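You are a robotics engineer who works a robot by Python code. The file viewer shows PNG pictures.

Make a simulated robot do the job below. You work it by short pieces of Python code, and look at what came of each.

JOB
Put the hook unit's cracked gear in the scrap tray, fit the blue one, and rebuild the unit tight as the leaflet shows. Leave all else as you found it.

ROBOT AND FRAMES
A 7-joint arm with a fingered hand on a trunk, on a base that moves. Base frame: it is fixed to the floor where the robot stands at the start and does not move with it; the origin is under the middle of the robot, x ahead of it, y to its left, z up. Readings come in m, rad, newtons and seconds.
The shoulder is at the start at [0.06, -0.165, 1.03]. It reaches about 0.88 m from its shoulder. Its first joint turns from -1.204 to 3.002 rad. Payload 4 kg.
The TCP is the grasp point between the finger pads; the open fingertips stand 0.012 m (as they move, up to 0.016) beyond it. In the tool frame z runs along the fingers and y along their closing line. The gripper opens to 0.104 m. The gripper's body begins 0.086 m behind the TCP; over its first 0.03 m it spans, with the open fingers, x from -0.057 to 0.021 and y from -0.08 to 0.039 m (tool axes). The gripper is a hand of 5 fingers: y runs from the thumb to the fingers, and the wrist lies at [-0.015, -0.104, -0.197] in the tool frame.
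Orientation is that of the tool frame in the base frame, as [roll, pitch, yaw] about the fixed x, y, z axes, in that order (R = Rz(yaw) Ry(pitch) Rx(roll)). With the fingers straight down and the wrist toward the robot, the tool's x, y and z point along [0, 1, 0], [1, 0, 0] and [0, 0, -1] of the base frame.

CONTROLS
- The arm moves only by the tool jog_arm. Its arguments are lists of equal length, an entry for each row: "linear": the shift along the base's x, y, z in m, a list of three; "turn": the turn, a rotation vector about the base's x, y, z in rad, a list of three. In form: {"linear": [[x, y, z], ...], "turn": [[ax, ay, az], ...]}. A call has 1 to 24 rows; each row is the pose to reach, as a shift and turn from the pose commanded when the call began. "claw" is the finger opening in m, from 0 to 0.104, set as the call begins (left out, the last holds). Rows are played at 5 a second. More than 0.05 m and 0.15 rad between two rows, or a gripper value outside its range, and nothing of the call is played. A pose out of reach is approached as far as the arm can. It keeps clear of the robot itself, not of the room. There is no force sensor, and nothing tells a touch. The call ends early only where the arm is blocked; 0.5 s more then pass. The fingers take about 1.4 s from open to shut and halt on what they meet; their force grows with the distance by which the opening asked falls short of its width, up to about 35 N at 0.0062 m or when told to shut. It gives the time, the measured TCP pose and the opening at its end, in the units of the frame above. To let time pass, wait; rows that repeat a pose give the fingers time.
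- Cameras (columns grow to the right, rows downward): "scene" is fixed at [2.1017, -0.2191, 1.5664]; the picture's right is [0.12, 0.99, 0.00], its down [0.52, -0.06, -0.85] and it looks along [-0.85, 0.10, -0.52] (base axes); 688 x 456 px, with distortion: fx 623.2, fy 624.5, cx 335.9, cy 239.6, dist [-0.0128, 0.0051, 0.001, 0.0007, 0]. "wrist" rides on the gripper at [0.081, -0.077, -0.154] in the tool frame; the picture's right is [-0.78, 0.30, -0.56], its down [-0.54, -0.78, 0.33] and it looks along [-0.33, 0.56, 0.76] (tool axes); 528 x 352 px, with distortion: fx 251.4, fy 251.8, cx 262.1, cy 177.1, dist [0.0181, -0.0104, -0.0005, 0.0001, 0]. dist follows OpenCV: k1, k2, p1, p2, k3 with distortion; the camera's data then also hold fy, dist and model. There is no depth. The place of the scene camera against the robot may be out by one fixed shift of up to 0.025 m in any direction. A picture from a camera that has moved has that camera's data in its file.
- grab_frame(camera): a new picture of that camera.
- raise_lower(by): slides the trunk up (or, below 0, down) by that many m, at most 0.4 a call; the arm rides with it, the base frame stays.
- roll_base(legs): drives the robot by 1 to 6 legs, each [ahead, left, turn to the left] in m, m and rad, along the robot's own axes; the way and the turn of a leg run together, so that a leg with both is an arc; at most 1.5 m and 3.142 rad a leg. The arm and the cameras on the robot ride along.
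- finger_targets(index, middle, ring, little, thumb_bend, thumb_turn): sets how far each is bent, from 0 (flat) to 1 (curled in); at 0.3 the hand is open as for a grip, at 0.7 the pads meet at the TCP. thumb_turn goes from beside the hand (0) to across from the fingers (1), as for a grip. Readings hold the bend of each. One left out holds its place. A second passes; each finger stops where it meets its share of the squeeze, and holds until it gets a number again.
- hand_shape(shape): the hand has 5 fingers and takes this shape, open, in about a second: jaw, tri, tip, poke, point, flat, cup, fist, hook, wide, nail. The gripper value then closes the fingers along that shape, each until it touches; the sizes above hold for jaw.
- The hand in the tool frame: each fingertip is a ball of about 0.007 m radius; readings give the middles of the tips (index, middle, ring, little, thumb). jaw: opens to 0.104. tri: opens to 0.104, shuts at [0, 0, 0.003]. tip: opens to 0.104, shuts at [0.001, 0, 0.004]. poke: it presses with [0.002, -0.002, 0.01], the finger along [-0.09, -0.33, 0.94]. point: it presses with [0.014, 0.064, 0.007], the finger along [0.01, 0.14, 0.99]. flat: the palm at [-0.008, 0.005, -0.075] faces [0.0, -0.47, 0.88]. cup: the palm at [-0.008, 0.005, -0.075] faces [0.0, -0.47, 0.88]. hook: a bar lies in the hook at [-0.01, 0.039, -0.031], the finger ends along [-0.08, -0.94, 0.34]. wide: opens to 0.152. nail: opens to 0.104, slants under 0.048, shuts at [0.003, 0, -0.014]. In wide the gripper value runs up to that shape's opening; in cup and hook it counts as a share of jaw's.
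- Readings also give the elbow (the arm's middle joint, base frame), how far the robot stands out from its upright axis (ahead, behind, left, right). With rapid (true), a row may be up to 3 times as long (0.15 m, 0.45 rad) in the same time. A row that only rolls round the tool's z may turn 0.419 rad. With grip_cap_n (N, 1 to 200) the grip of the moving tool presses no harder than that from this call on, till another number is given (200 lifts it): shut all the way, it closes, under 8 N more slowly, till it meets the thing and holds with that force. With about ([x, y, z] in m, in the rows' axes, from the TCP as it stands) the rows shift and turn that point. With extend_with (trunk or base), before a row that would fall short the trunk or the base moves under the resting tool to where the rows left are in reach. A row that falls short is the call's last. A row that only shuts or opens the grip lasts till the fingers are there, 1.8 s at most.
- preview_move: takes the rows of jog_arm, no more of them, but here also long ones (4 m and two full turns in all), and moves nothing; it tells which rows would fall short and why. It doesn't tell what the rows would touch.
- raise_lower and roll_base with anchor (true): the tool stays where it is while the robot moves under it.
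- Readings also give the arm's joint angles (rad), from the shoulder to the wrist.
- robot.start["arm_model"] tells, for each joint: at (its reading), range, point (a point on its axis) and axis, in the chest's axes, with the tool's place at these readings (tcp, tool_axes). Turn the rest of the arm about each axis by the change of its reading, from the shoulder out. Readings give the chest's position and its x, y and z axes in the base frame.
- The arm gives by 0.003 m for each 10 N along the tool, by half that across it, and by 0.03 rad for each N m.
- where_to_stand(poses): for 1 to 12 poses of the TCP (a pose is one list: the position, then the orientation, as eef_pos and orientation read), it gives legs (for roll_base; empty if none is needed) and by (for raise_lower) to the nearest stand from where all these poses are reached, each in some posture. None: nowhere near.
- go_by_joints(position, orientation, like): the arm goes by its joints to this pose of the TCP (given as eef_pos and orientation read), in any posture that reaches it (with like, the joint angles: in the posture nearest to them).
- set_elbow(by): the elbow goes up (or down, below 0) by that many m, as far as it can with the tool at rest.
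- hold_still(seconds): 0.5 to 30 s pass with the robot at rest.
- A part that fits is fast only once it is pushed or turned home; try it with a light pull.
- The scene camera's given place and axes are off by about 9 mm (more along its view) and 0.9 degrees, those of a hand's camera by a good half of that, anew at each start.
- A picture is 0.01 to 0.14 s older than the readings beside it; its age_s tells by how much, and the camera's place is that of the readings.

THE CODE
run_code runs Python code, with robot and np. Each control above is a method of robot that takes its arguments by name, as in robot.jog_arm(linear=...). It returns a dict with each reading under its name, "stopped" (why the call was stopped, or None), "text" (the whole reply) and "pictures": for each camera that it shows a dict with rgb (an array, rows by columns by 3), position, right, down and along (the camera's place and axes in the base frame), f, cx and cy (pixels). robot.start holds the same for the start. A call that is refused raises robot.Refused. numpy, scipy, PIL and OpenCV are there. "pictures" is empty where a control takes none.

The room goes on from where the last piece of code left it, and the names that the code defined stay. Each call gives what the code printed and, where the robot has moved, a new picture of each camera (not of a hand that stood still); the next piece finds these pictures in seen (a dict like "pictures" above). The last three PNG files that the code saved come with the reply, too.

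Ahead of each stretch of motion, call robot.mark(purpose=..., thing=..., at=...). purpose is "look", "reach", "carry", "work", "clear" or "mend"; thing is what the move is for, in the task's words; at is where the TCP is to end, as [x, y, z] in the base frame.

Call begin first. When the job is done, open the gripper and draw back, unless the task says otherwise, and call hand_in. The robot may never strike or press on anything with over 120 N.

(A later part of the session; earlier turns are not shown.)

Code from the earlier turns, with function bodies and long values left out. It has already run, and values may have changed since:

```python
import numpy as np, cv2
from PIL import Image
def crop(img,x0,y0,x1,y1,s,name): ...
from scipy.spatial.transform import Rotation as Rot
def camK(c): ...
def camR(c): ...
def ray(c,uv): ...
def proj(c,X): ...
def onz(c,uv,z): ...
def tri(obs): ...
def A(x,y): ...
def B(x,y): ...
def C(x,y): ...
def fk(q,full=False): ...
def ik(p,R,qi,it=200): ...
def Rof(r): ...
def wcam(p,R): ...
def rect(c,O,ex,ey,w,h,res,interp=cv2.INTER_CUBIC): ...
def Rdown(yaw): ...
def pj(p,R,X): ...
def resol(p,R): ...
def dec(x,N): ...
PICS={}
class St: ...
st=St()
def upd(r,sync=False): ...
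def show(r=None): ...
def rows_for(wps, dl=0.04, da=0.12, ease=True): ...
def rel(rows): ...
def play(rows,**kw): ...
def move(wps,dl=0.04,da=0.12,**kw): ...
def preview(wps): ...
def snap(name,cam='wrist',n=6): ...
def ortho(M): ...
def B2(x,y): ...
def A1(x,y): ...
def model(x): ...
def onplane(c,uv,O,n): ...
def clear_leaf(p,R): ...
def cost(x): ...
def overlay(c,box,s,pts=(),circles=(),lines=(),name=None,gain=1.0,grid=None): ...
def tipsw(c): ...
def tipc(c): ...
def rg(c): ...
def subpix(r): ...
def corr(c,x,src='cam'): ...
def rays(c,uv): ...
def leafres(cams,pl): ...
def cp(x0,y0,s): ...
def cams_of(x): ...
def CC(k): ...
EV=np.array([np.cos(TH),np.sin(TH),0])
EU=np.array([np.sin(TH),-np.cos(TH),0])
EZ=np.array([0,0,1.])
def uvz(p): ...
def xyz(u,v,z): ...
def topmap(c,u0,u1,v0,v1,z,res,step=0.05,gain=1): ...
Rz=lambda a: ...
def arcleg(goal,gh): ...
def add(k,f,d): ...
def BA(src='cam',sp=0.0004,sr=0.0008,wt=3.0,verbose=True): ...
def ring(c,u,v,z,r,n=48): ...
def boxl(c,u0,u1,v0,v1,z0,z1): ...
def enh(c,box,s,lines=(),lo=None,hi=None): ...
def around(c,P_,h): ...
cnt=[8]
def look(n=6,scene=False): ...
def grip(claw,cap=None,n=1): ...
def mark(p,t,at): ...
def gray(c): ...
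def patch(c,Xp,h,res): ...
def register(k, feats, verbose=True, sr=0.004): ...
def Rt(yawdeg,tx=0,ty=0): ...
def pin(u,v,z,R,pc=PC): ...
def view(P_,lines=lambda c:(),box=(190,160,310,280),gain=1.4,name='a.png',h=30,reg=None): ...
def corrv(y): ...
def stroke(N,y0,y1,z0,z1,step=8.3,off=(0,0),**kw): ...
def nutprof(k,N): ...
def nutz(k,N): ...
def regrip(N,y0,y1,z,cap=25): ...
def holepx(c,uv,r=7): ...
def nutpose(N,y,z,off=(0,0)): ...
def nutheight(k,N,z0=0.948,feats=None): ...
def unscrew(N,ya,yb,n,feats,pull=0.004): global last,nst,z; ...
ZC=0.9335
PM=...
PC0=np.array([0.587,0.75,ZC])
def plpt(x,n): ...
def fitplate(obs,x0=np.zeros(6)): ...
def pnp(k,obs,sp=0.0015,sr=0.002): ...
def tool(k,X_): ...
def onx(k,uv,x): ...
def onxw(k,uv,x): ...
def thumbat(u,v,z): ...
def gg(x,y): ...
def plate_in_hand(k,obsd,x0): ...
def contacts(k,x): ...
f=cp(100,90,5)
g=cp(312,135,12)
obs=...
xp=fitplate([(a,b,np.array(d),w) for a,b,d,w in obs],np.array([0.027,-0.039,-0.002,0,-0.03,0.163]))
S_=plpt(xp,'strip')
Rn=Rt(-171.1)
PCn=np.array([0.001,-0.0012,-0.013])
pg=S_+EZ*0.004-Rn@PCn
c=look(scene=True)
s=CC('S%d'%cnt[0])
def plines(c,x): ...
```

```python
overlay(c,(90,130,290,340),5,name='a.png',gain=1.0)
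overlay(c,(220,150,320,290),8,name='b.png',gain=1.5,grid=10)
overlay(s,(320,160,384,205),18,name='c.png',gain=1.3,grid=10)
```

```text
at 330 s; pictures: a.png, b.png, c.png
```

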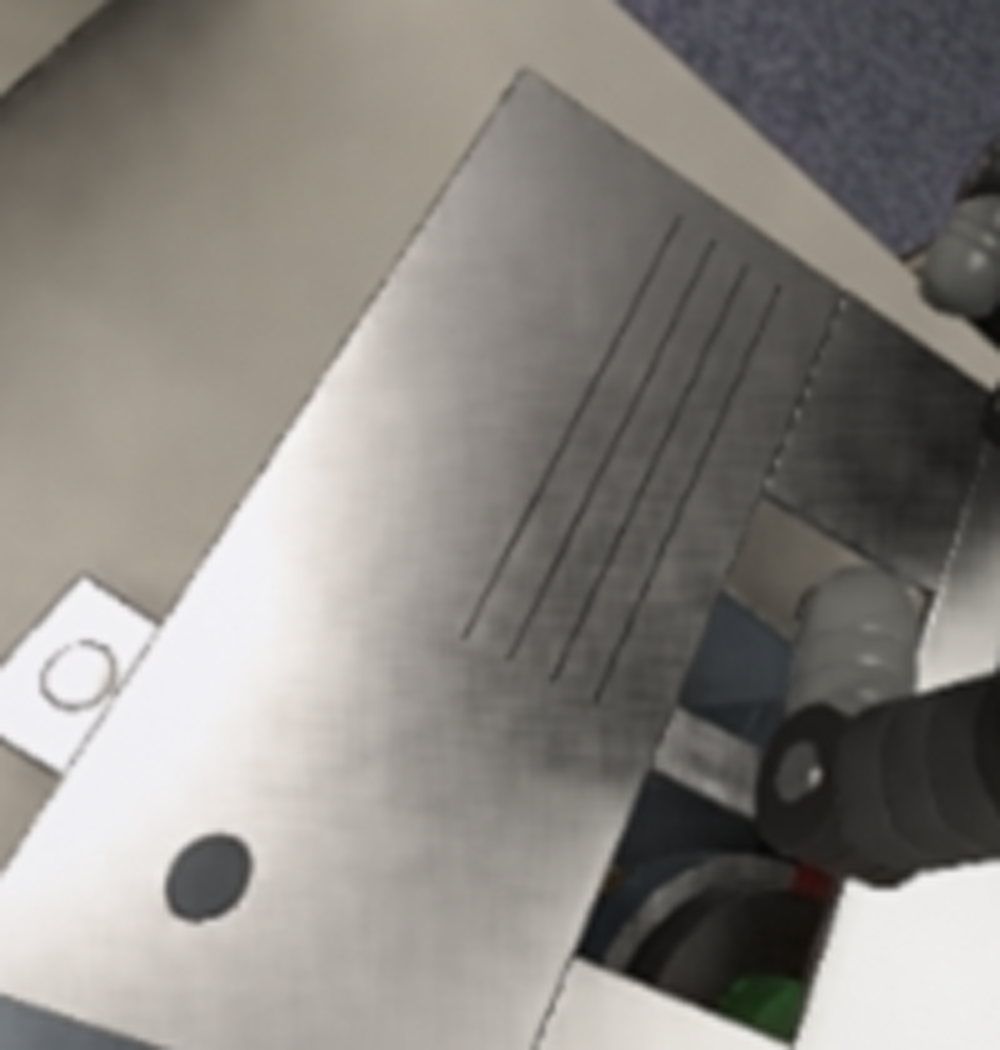

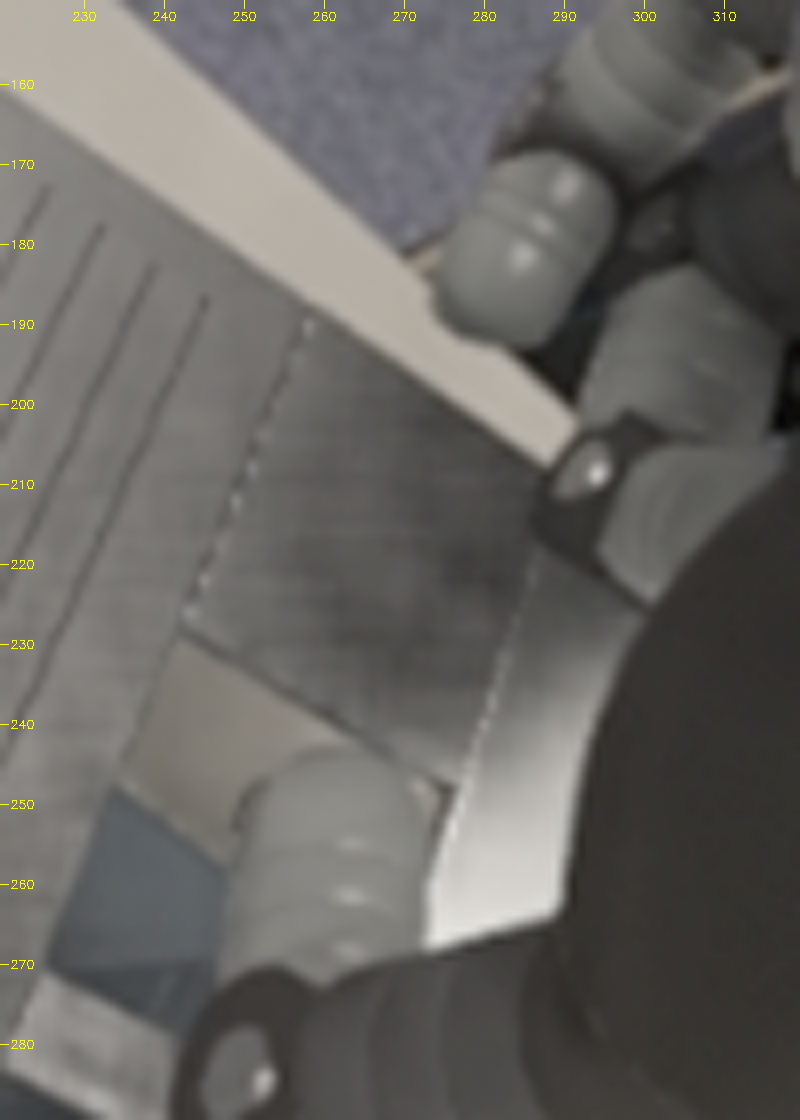

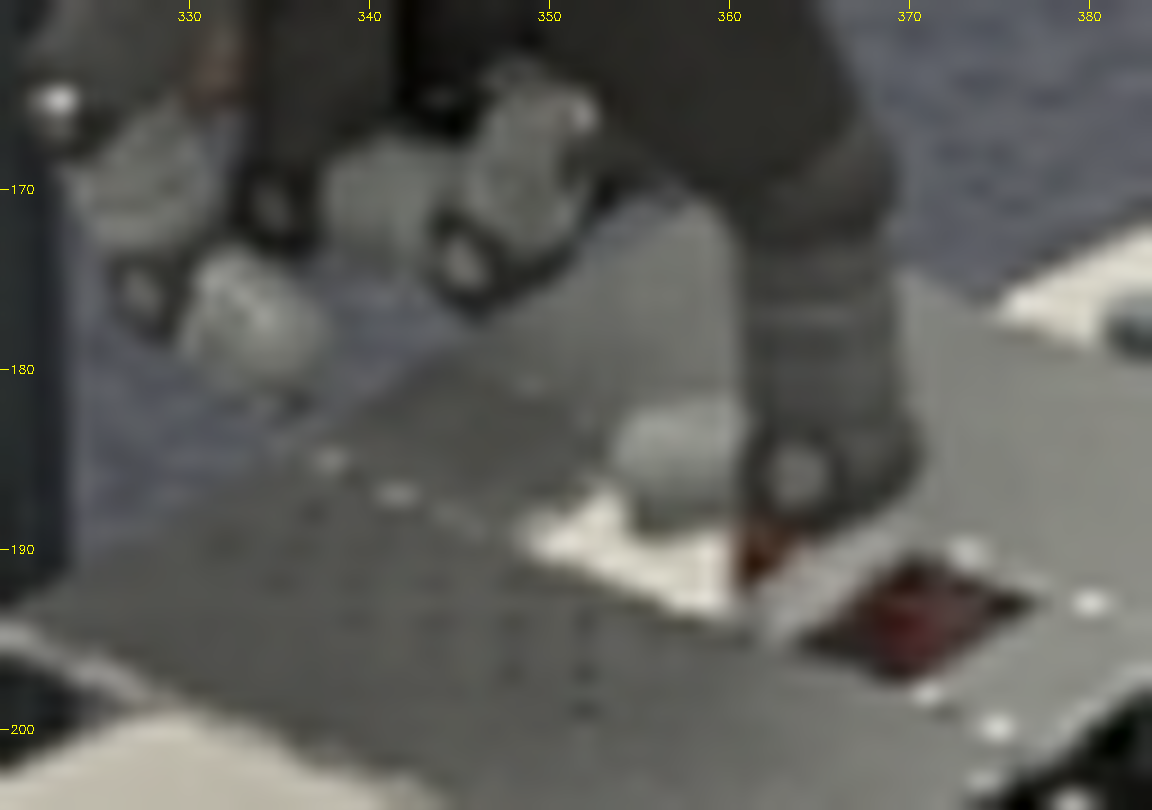

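```python
f=cp(90,130,5);g=cp(312,150,12);f8=cp(220,150,8)
c=pnp('W72',[(plpt(xp,n),np.array(uv)) for n,uv in [('cNR',f(524,66)),('hR',f(209,878)),('wNR',f8(183,622)),('wNL',f8(455,790)),('wFR',f(678,710)),('sNR',f(650,772)),('sFR',f(576,955)),('sFL',f(795,1047))]],sp=0.003,sr=0.004)
Rp=Rot.from_rotvec(xp[3:]).as_matrix()
def toplate(X,x=None):
    x=xp if x is None else x
    return Rot.from_rotvec(x[3:]).inv().apply(uvzr(X)-PC0-x[:3])+PC0
def uvzr(X): return np.array([X@EU,X@EV,X[2]])-np.array([xyz(0,0,0)@EU,xyz(0,0,0)@EV,0])
for n,a,b in [('idxtip',(283,184),(334.3,178)),('thtip',(261,254),(357.1,185.2)),('thumbIP',(249.5,283),(363.8,185.7)),('th nail near corner',(249.3,251),(354.7,188.7)),('idx nail near corner',(274.3,189),(334,182.3))]:
    X,res=tri([(c,a),(s,b)]);print(n,np.round((toplate(X)-[0.587,0.71085,0.9335])*1e3,1),res)
print([np.round((toplate(c['tcpr']+c['Rr']@np.array(t))-[0.587,0.71085,0.9335])*1e3,1) for t in (PICS['W72']['tips'][0],PICS['W72']['tips'][4])])
```

```text
W72 res [-0.   0.1 -0.   0.1  0.1  0.4  0.4  0.1 -0.3 -0.8  0.2 -0.5 -0.2  0.2  0.1 -0.1] tcp-cmd [-1.4 -1.9 -0.5]
idxtip [ -0.6 -31.9   3.8] [array([ 0.4, -1.7]), array([0.5, 0.3])]
thtip [ 0.3 29.   8.5] [array([-0., -0.]), array([ 0., -0.])]
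thumbIP [ 6.4 50.  17.1] [array([0.1, 0.2]), array([-0.1,  0. ])]
th nail near corner [ 6.4 28.5  2.2] [array([-0.3, -1.4]), array([ 0.4, -0. ])]
idx nail near corner [ -0.3 -31.   -6.9] [array([ 0.5, -2.6]), array([0.9, 0.4])]
[array([ -1.5, -32.1,   2.8]), array([-1.5, 26.5,  7. ])]
at 330 s; pictures: none, as the robot has not moved
```

```python
Rn=Rt(-171.1,-3)
pc_=st.p+st.R@PCn+Rp_@np.zeros(3) if False else st.p+st.R@PCn
pc_=pc_+EV*0.002+EU*0.0004-EZ*0.0015
pg=pc_-Rn@PCn
mark('reach','cover plate',pg)
r=move([(pg,Rn)],dl=0.01)
r=grip(0.022,8,2)
c=look(scene=True);s=CC('S%d'%cnt[0])
overlay(c,(150,120,350,330),5,lines=plines(c,xp),name='a.png',gain=1.3)
overlay(s,(312,150,408,220),12,lines=plines(s,xp),name='b.png',gain=1.3)
```

```text
t 330.9 stop None pos [0.9121, -0.0691, 0.9245] err mm [0.3 0.1 1. ] rot err [0.005 0.001 0.001] gap 0.0439 q [1.538, 0.948, -2.019, 1.695, -1.272, 1.688, 0.548] elbow [0.9176, -0.2575, 1.2616] chest [0.4419, -0.087, 1.2804]
gap 0.0293 bend [0.7, 0.99, 1.0, 1.0, 0.5, 1.0] None
W73 cmd [0.6193 0.6728 0.9235] eef-cmd [ 0.  -0.5  2.5] cam-cmd [-1.1 -2.7  0.1] rot [3. 5. 1.] gap 0.0293 tips [0.0025, 0.0227, -0.014] [0.0007, -0.0217, -0.0151]
at 332 s; pictures: scene, wrist, a.png, b.png
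```

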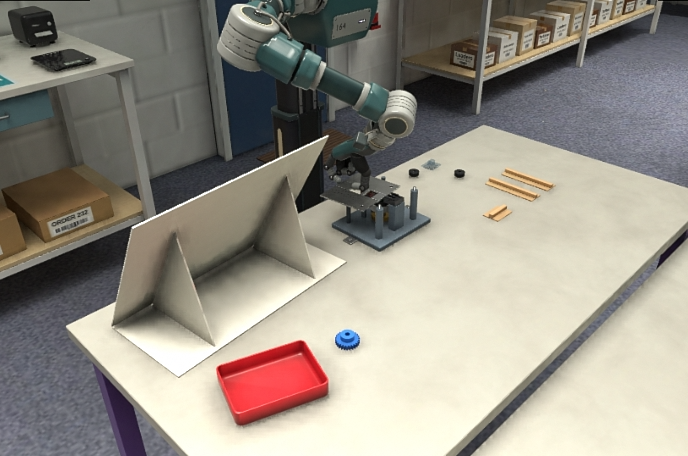

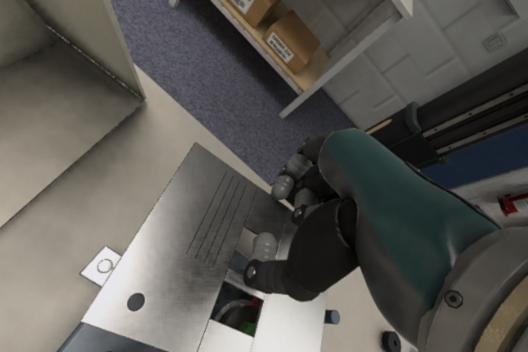

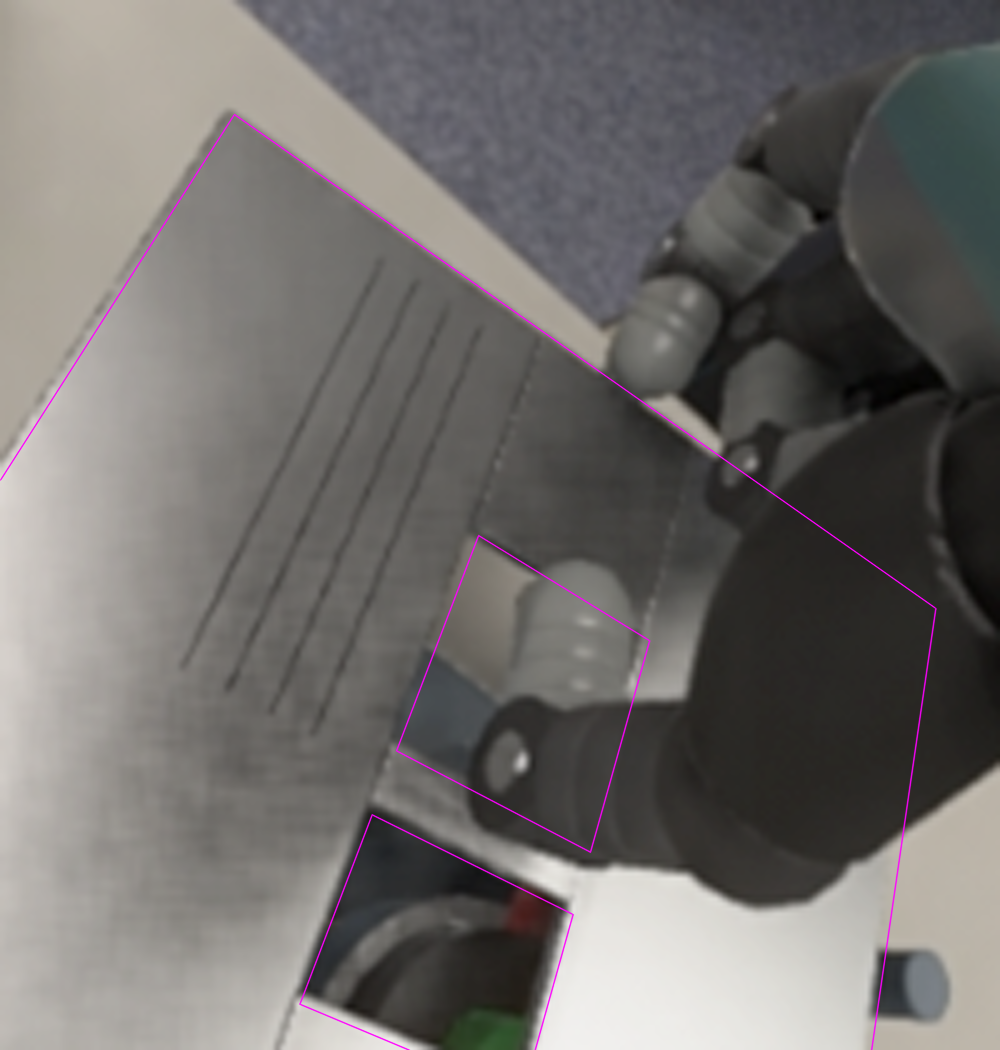

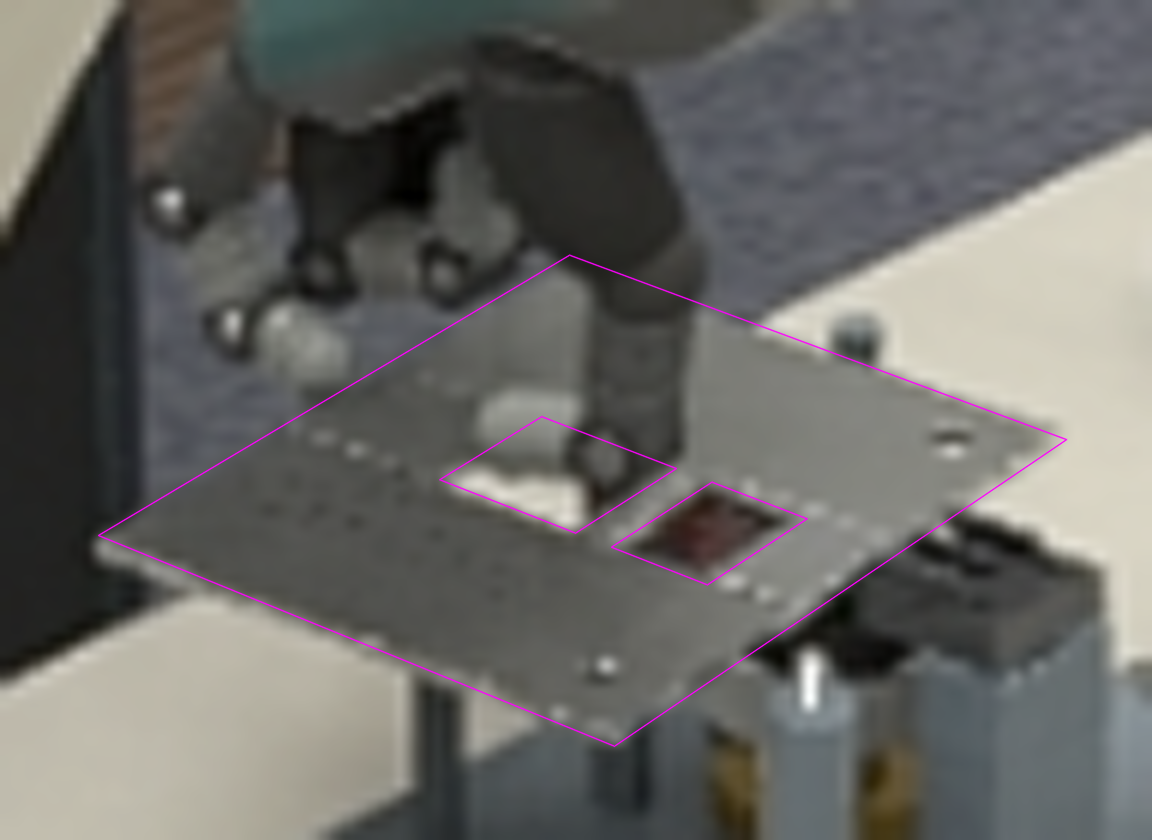

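```python
overlay(c,(235,165,315,275),10,name='b.png',gain=1.6,grid=10)
overlay(s,(324,165,372,200),24,name='c.png',gain=1.3,grid=10)
overlay(c,(90,130,290,340),5,name='a.png',gain=1.0)
```

```text
at 332 s; pictures: b.png, c.png, a.png
```

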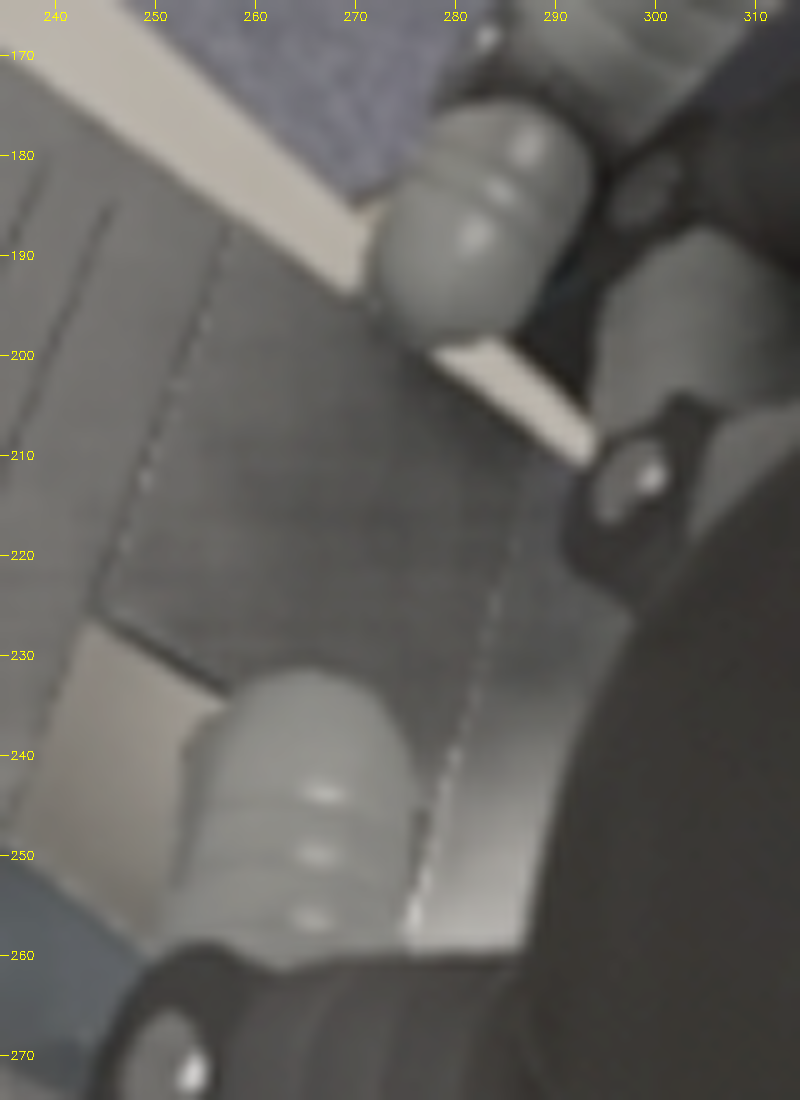

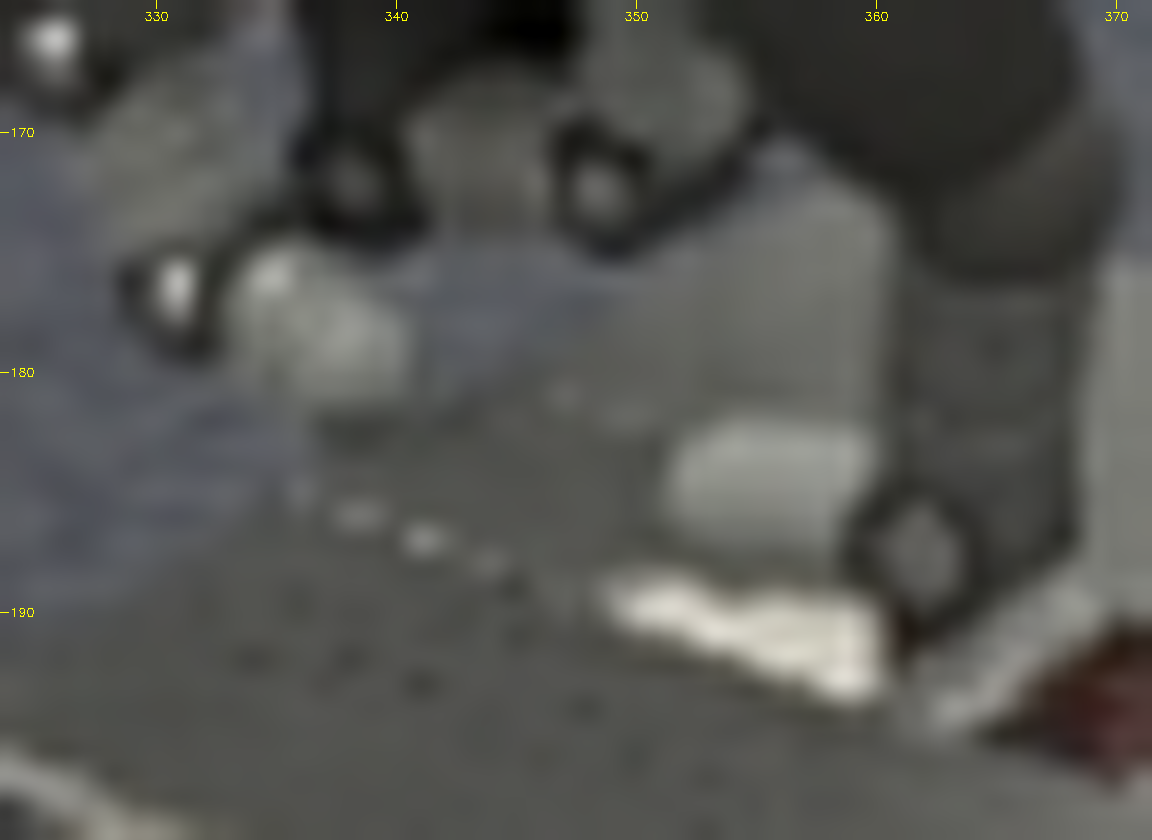

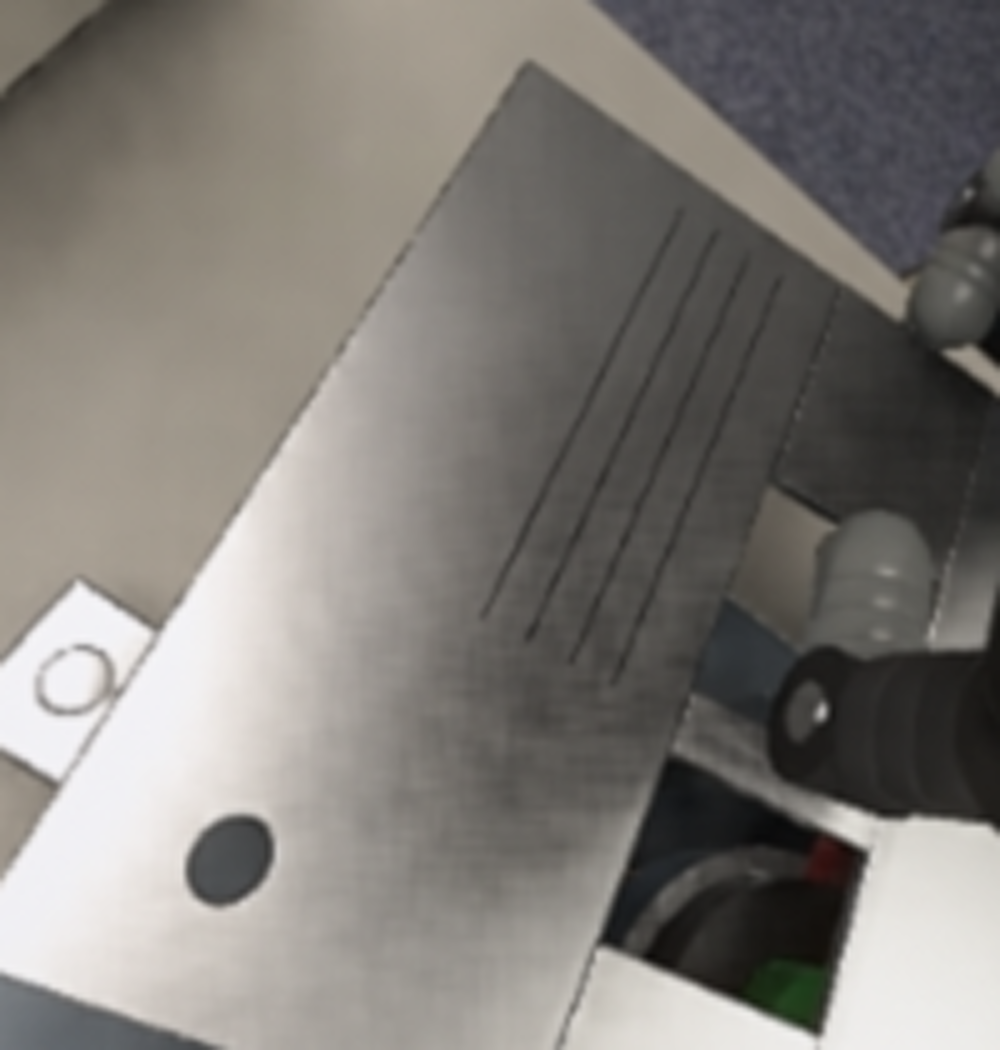

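```python
pg=st.p+EZ*0.006
mark('carry','cover plate',pg)
r=move([(pg,st.R)],dl=0.003,claw=0.022,grip_cap_n=14)
c=look(scene=True);s=CC('S%d'%cnt[0])
overlay(c,(90,120,350,340),4,lines=plines(c,xp),name='a.png',gain=1.3)
overlay(s,(312,150,408,220),12,lines=plines(s,xp),name='b.png',gain=1.3)
```

```text
t 333.5 stop None pos [0.9103, -0.0705, 0.9306] err mm [-1.5 -1.3  1.1] rot err [0.004 0.002 0.   ] gap 0.0282 q [1.546, 0.955, -2.014, 1.703, -1.269, 1.702, 0.552] elbow [0.92, -0.2584, 1.2655] chest [0.4418, -0.0875, 1.2803]
W74 cmd [0.6193 0.6728 0.9295] eef-cmd [ 0.1 -2.   1.1] cam-cmd [-1.5 -1.9  1.3] rot [ 0.  4. -1.] gap 0.0282 tips [0.0025, 0.0227, -0.014] [0.0022, -0.023, -0.014]
at 334 s; pictures: scene, wrist, a.png, b.png
```

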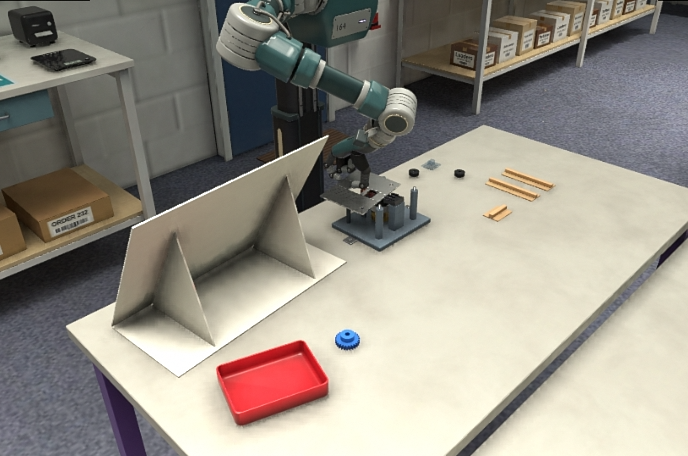

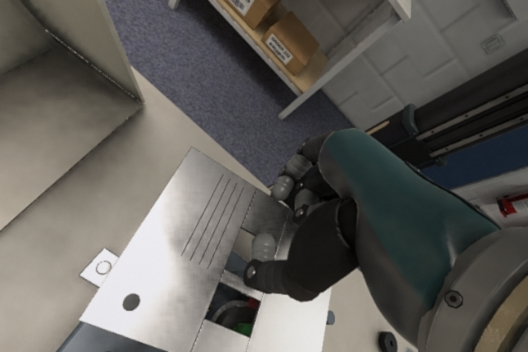

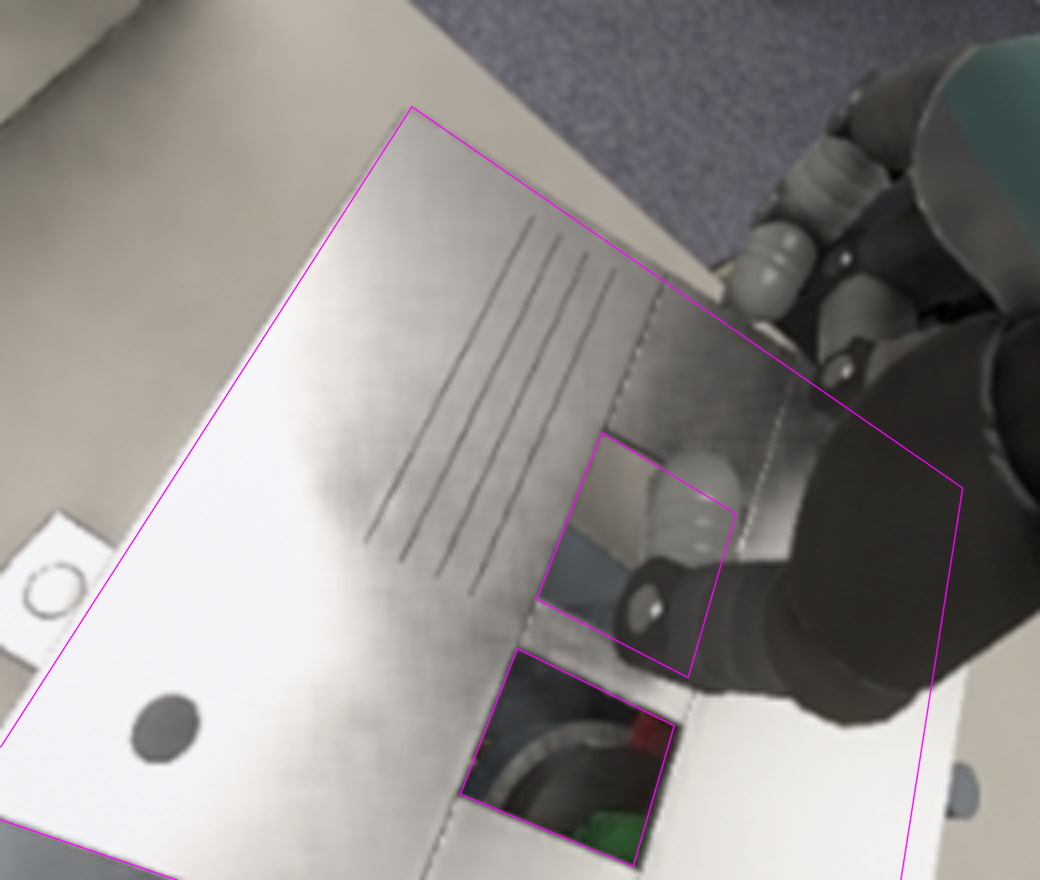

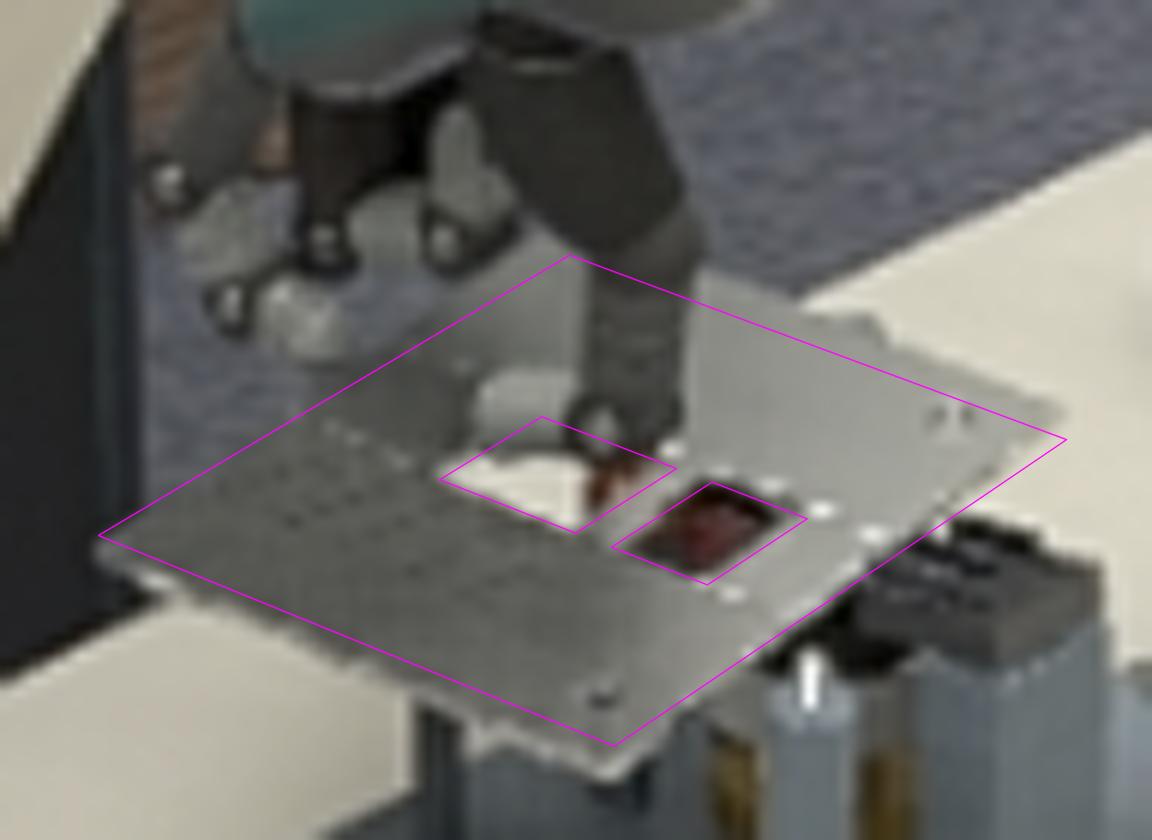

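```python
overlay(c,(70,130,290,350),5,name='a.png',gain=1.0)
overlay(s,(312,150,408,220),12,name='b.png',gain=1.0)
overlay(c,(235,165,315,275),10,name='c.png',gain=1.6,grid=10)
```

```text
at 334 s; pictures: a.png, b.png, c.png
```

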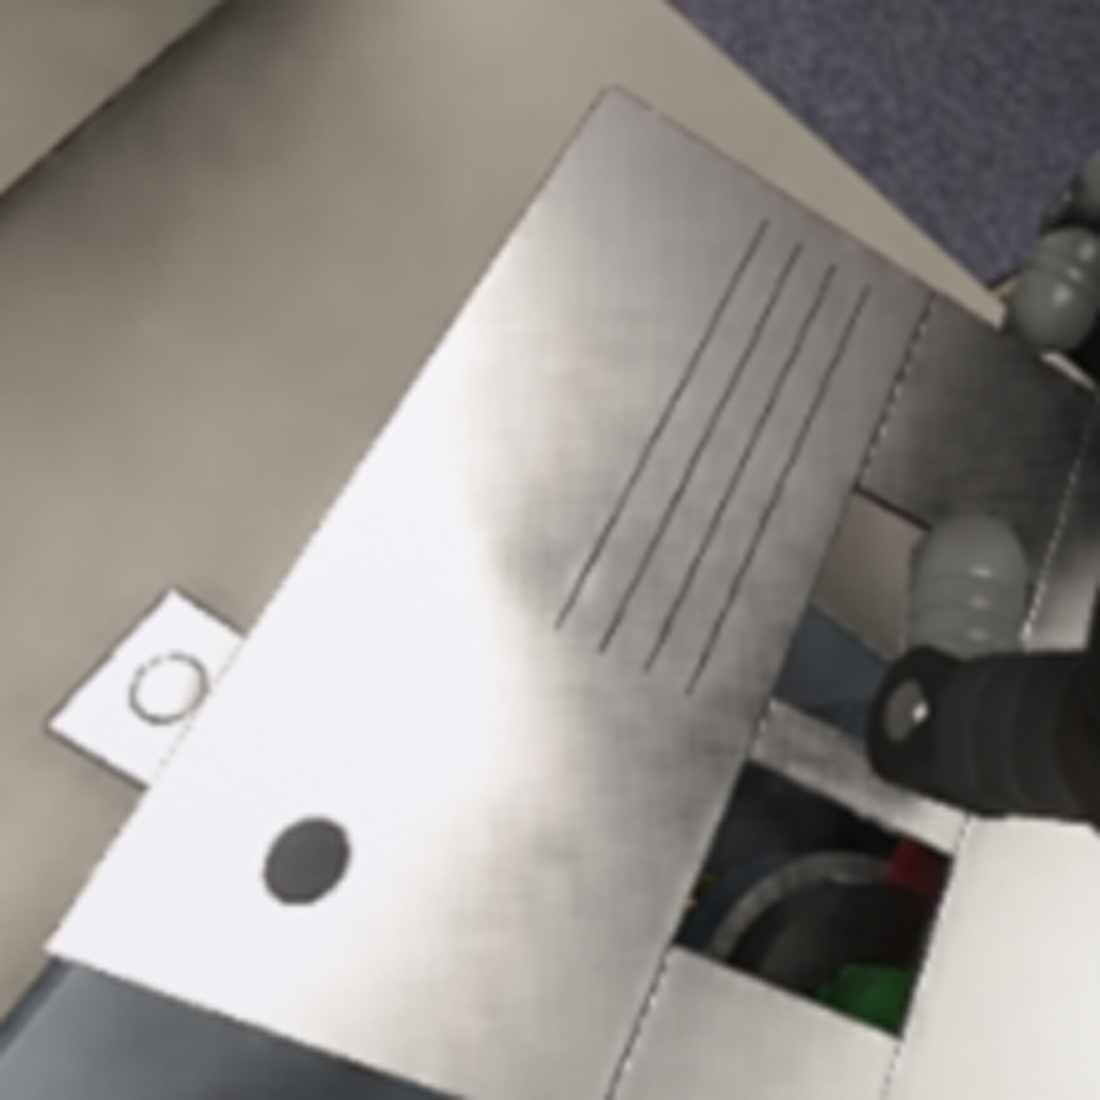

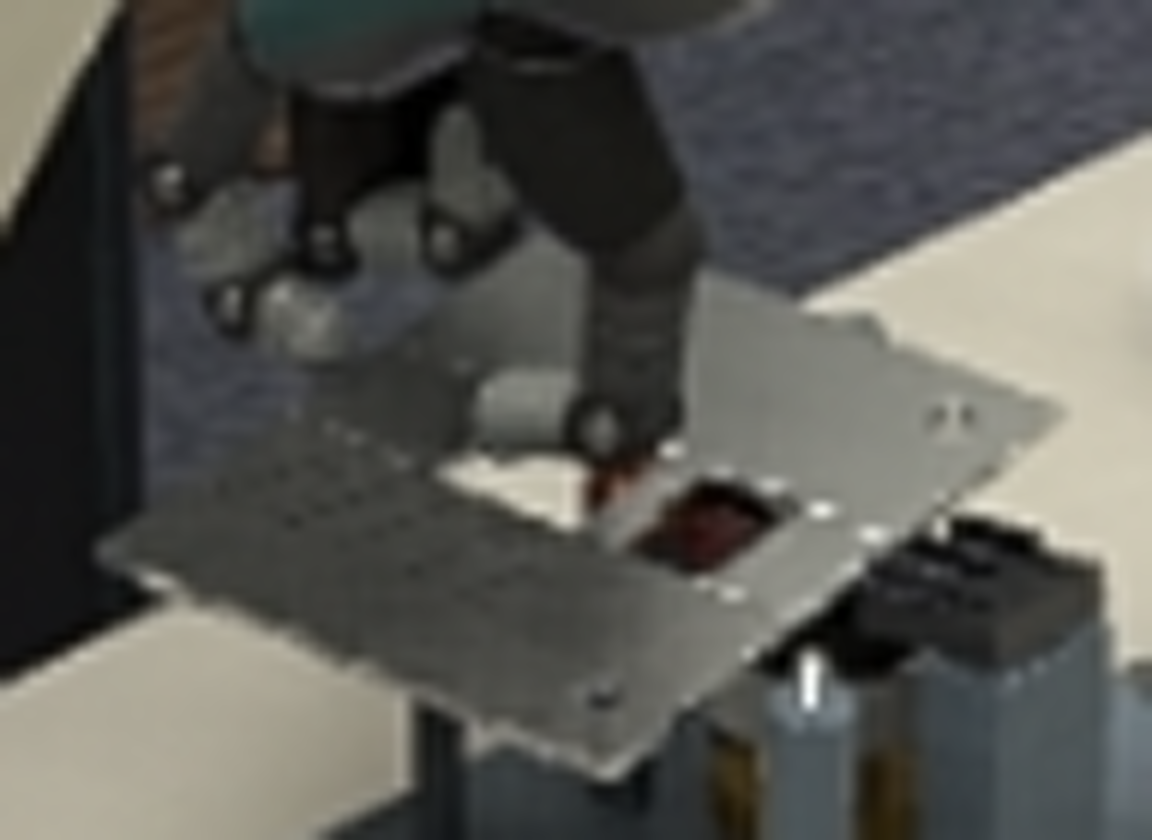

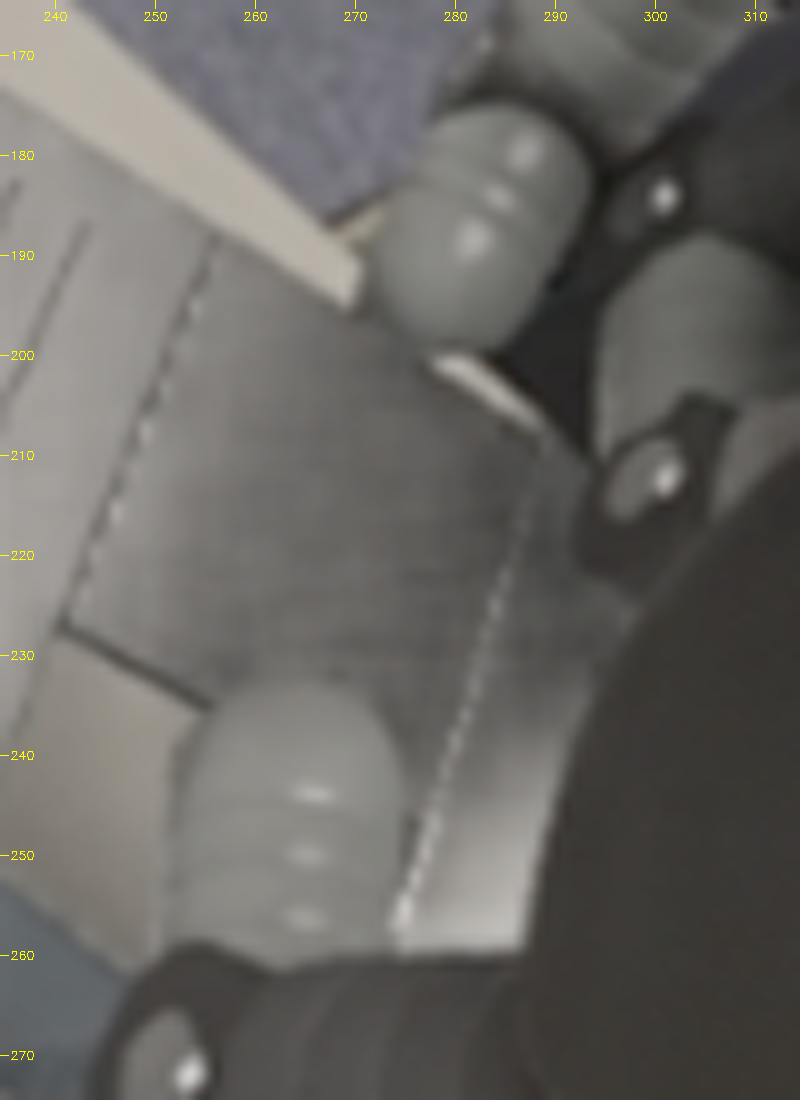

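```python
f=cp(70,130,5);g=cp(312,150,12)
obs=[(c,'cNR',f(613,84),1),(c,'cFR',f(46,948),1),(c,'hR',f(307,861),1),(c,'wNR',f(857,484),1),(c,'wFR',f(772,698),1),(c,'sNR',f(750,760),1),(c,'sFR',f(673,946),1),(c,'sFL',f(901,1038),1),(c,'sNL',f(955,855),1),
(s,'cNR',g(92,548),1),(s,'cFR',g(608,772),1),(s,'cFL',g(1068,410),1),(s,'hL',g(952,412),1),(s,'hR',g(602,694),1)]
x74=fitplate([(a,b,np.array(d),w) for a,b,d,w in obs],xp)
def under(x,u,v):
    n=Rot.from_rotvec(x[3:]).apply([0,0,1.]);O=PC0+x[:3]
    return O[2]-(n[0]*(u-O[0])+n[1]*(v-O[1]))/n[2]-0.002
for n,u,v,z in [('post',0.642,0.70,0.9315),('postR',0.647,0.70,0.9315),('barR',0.6075,0.7177,0.9283),('bobbin',0.597,0.7453,0.9247)]: print(n,round((under(x74,u,v)-z)*1e3,1))
for n in ('strip','wNM','cNM'): print(n,uvz(plpt(x74,n)),tool('W74',plpt(x74,n)))
print([np.round((toplate(t,x74)-[0.587,0.71085,0.9335])*1e3,1) for t in tipsw(PICS['W74'])[[0,4]]])
```

```text
plate d(mm) [ 27.1 -38.1   1.8] rot deg [-4.95  2.95  8.51] res [-0.5  0.  -0.   0.2  0.2 -0.1  0.3  0.4  0.1 -0.2 -0.6 -0.2 -0.  -0.8  0.  -0.1  0.1  0.7  0.4 -0.6  0.1 -0.2  0.2 -0.4  0.2  0.5 -0.2  0.1]
post 1.7
postR 1.4
barR 4.8
bobbin 6.4
strip [0.62   0.6733 0.9386] [ 0.001  -0.002  -0.0081]
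wNM [0.6174 0.69   0.9372] [ 0.001  -0.0188 -0.0075]
cNM [0.6225 0.6567 0.9399] [ 0.0009  0.0149 -0.0086]
[array([  1.4, -24.8,   5.2]), array([ 0.8, 20.8,  6.6])]
at 334 s; pictures: none, as the robot has not moved
```

```python
pg=st.p+EZ*0.006
mark('carry','cover plate',pg)
r=move([(pg,st.R)],dl=0.003)
c=look(scene=True);s=CC('S%d'%cnt[0])
x_=x74+[0,0,0.006,0,0,0]
overlay(c,(70,130,290,350),5,lines=plines(c,x_),name='a.png',gain=1.0)
overlay(s,(312,150,408,220),12,lines=plines(s,x_),name='b.png',gain=1.0)
```

```text
t 334.8 stop None pos [0.9129, -0.07, 0.9356] err mm [ 1.1 -0.8  0.1] rot err [0.002 0.002 0.   ] gap 0.0278 q [1.557, 0.958, -2.011, 1.71, -1.264, 1.712, 0.557] elbow [0.9169, -0.259, 1.2679] chest [0.442, -0.0875, 1.2803]
W75 cmd [0.6193 0.6728 0.9355] eef-cmd [1.3 0.4 0.1] cam-cmd [-1.8 -1.  -0.2] rot [1. 6. 1.] gap 0.0278 tips [0.0015, 0.022, -0.0148] [0.0022, -0.023, -0.014]
at 335 s; pictures: scene, wrist, a.png, b.png
```

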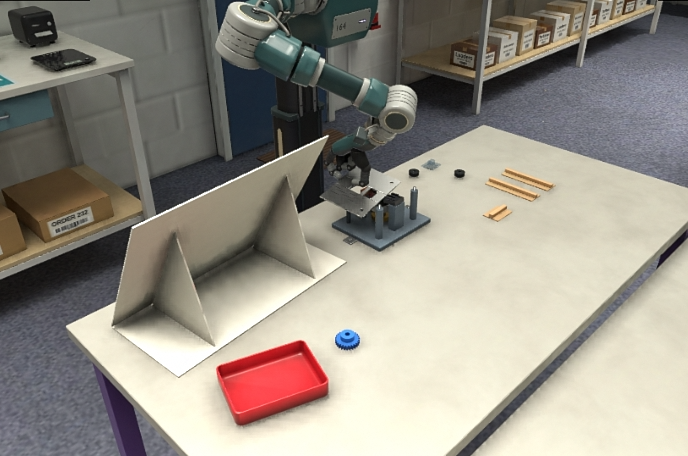

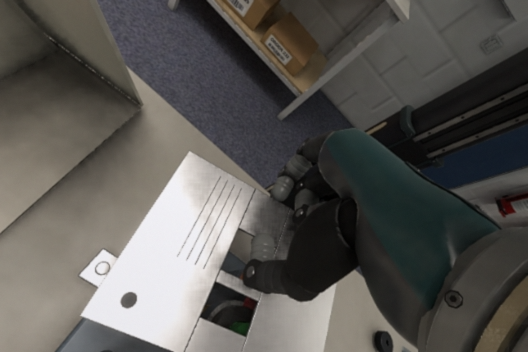

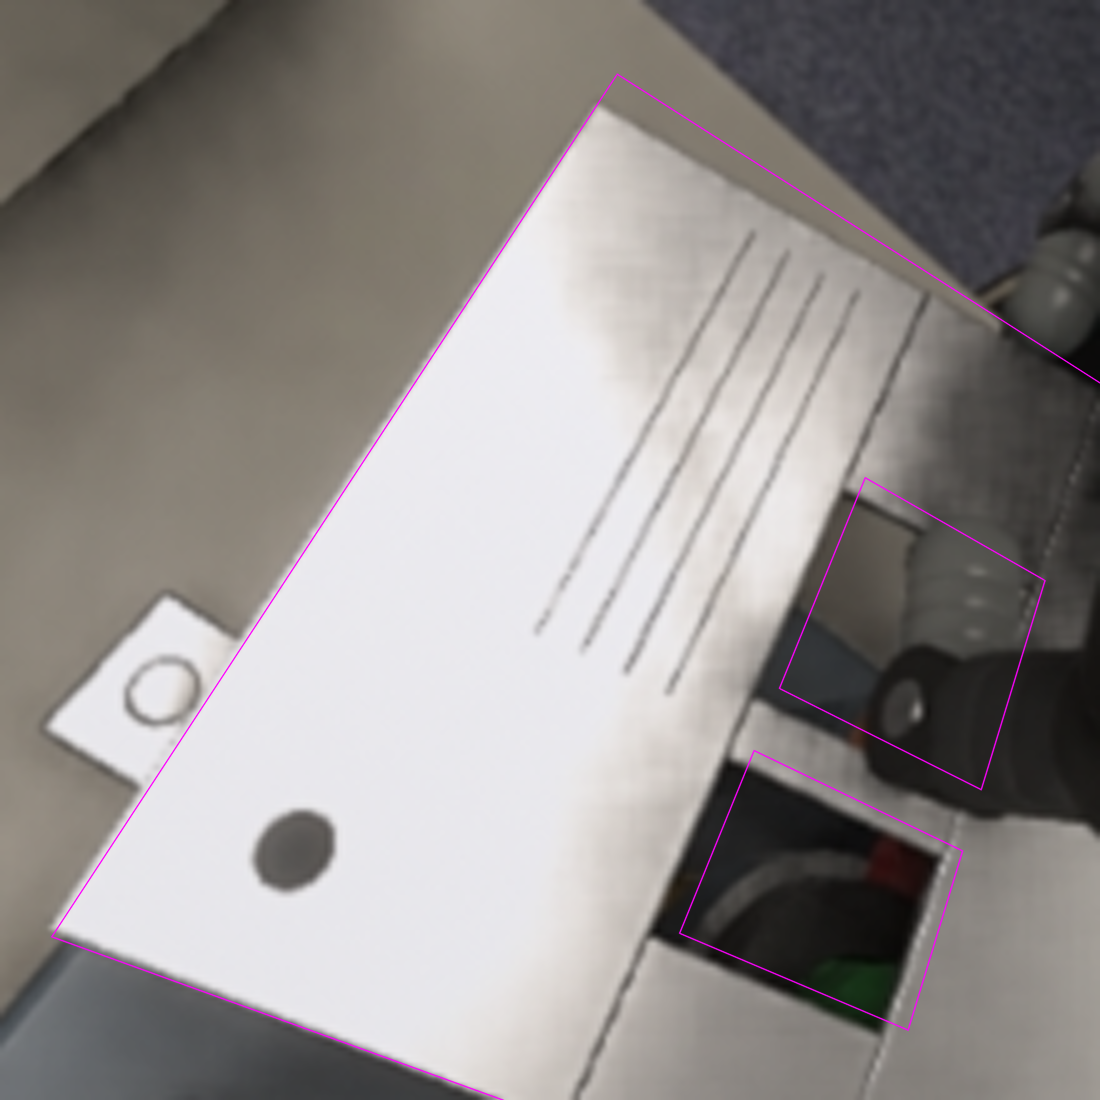

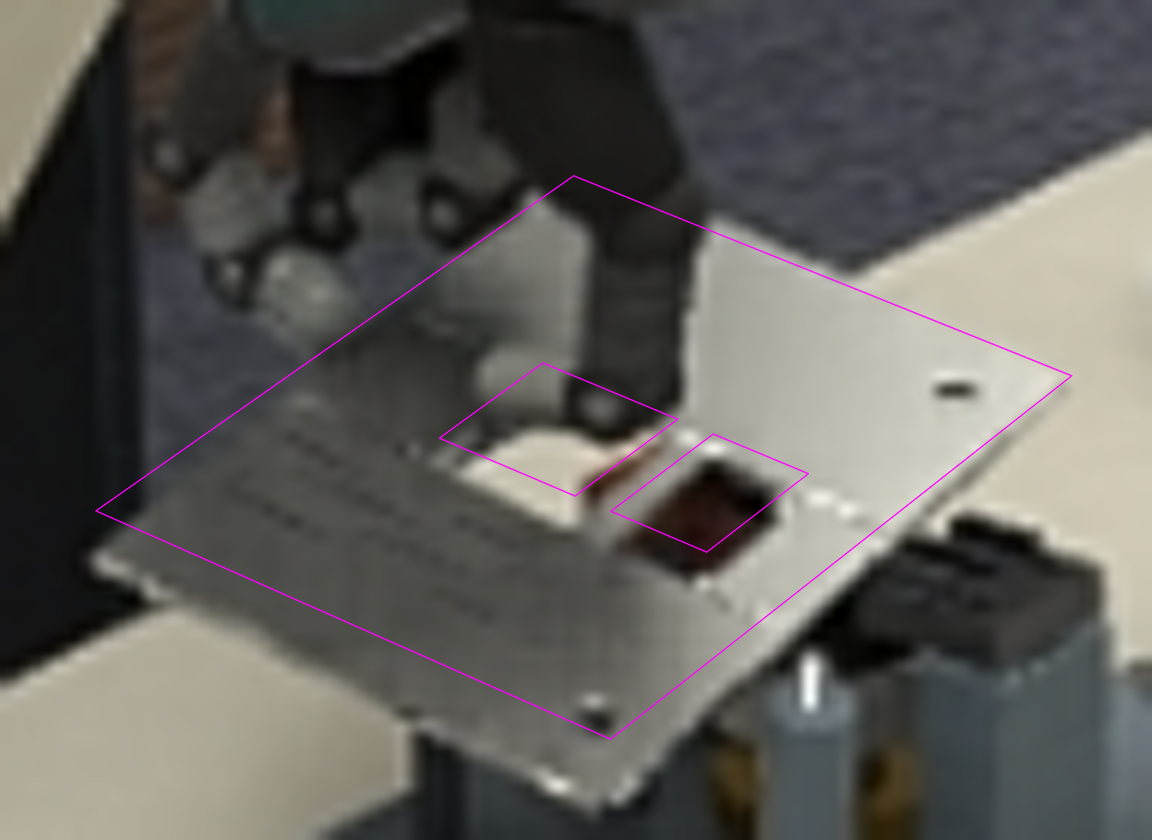

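```python
obs=[(c,'cNR',f(598,103),1),(c,'cFR',f(46,934),1),(c,'hR',f(294,850),1),(c,'wNR',f(843,488),1),(c,'wFR',f(754,697),1),(c,'sNR',f(729,760),1),(c,'sFR',f(648,936),1),(c,'sFL',f(884,1036),1),(c,'sNL',f(942,858),1),
(s,'cNR',g(90,558),1),(s,'cFR',g(604,806),1),(s,'cFL',g(1070,380),1),(s,'hL',g(955,392),1),(s,'hR',g(596,712),1)]
x75=fitplate([(a,b,np.array(d),w) for a,b,d,w in obs],x74)
for n,u,v,z in [('post',0.642,0.70,0.9315),('postR',0.647,0.70,0.9315),('barR',0.6075,0.7177,0.9283),('bobbin',0.597,0.7453,0.9247)]: print(n,round((under(x75,u,v)-z)*1e3,1))
for n in ('strip','wNM','cNM'): print(n,uvz(plpt(x75,n)),tool('W75',plpt(x75,n)))
print([np.round((toplate(t,x75)-[0.587,0.71085,0.9335])*1e3,1) for t in tipsw(PICS['W75'])[[0,4]]])
ims=[overlay(CC(k),(240,165,310,275),7,gain=1.8) for k in('W73','W74','W75')]
Image.fromarray(np.hstack(ims)).save('a.png')
```

```text
plate d(mm) [ 27.5 -37.    3.9] rot deg [-7.12  7.88  8.05] res [-0.5 -0.   0.  -0.6 -0.1  0.3  0.1  0.2 -0.   0.  -0.3 -0.4  0.5  0.  -0.1 -0.1  0.   0.1  0.7 -0.4  0.4 -0.5  0.5 -0.2  0.4  0.3  0.4  0.4]
post 2.1
postR 1.4
barR 7.4
bobbin 8.6
strip [0.6202 0.6746 0.9419] [-0.0001 -0.0011 -0.0063]
wNM [0.6178 0.6911 0.9399] [-0.     -0.0179 -0.0053]
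cNM [0.6227 0.658  0.9438] [-0.0002  0.0158 -0.0073]
[array([  0.7, -23.5,   7.2]), array([ 0.9, 21.4,  9.2])]
at 335 s; pictures: a.png
```

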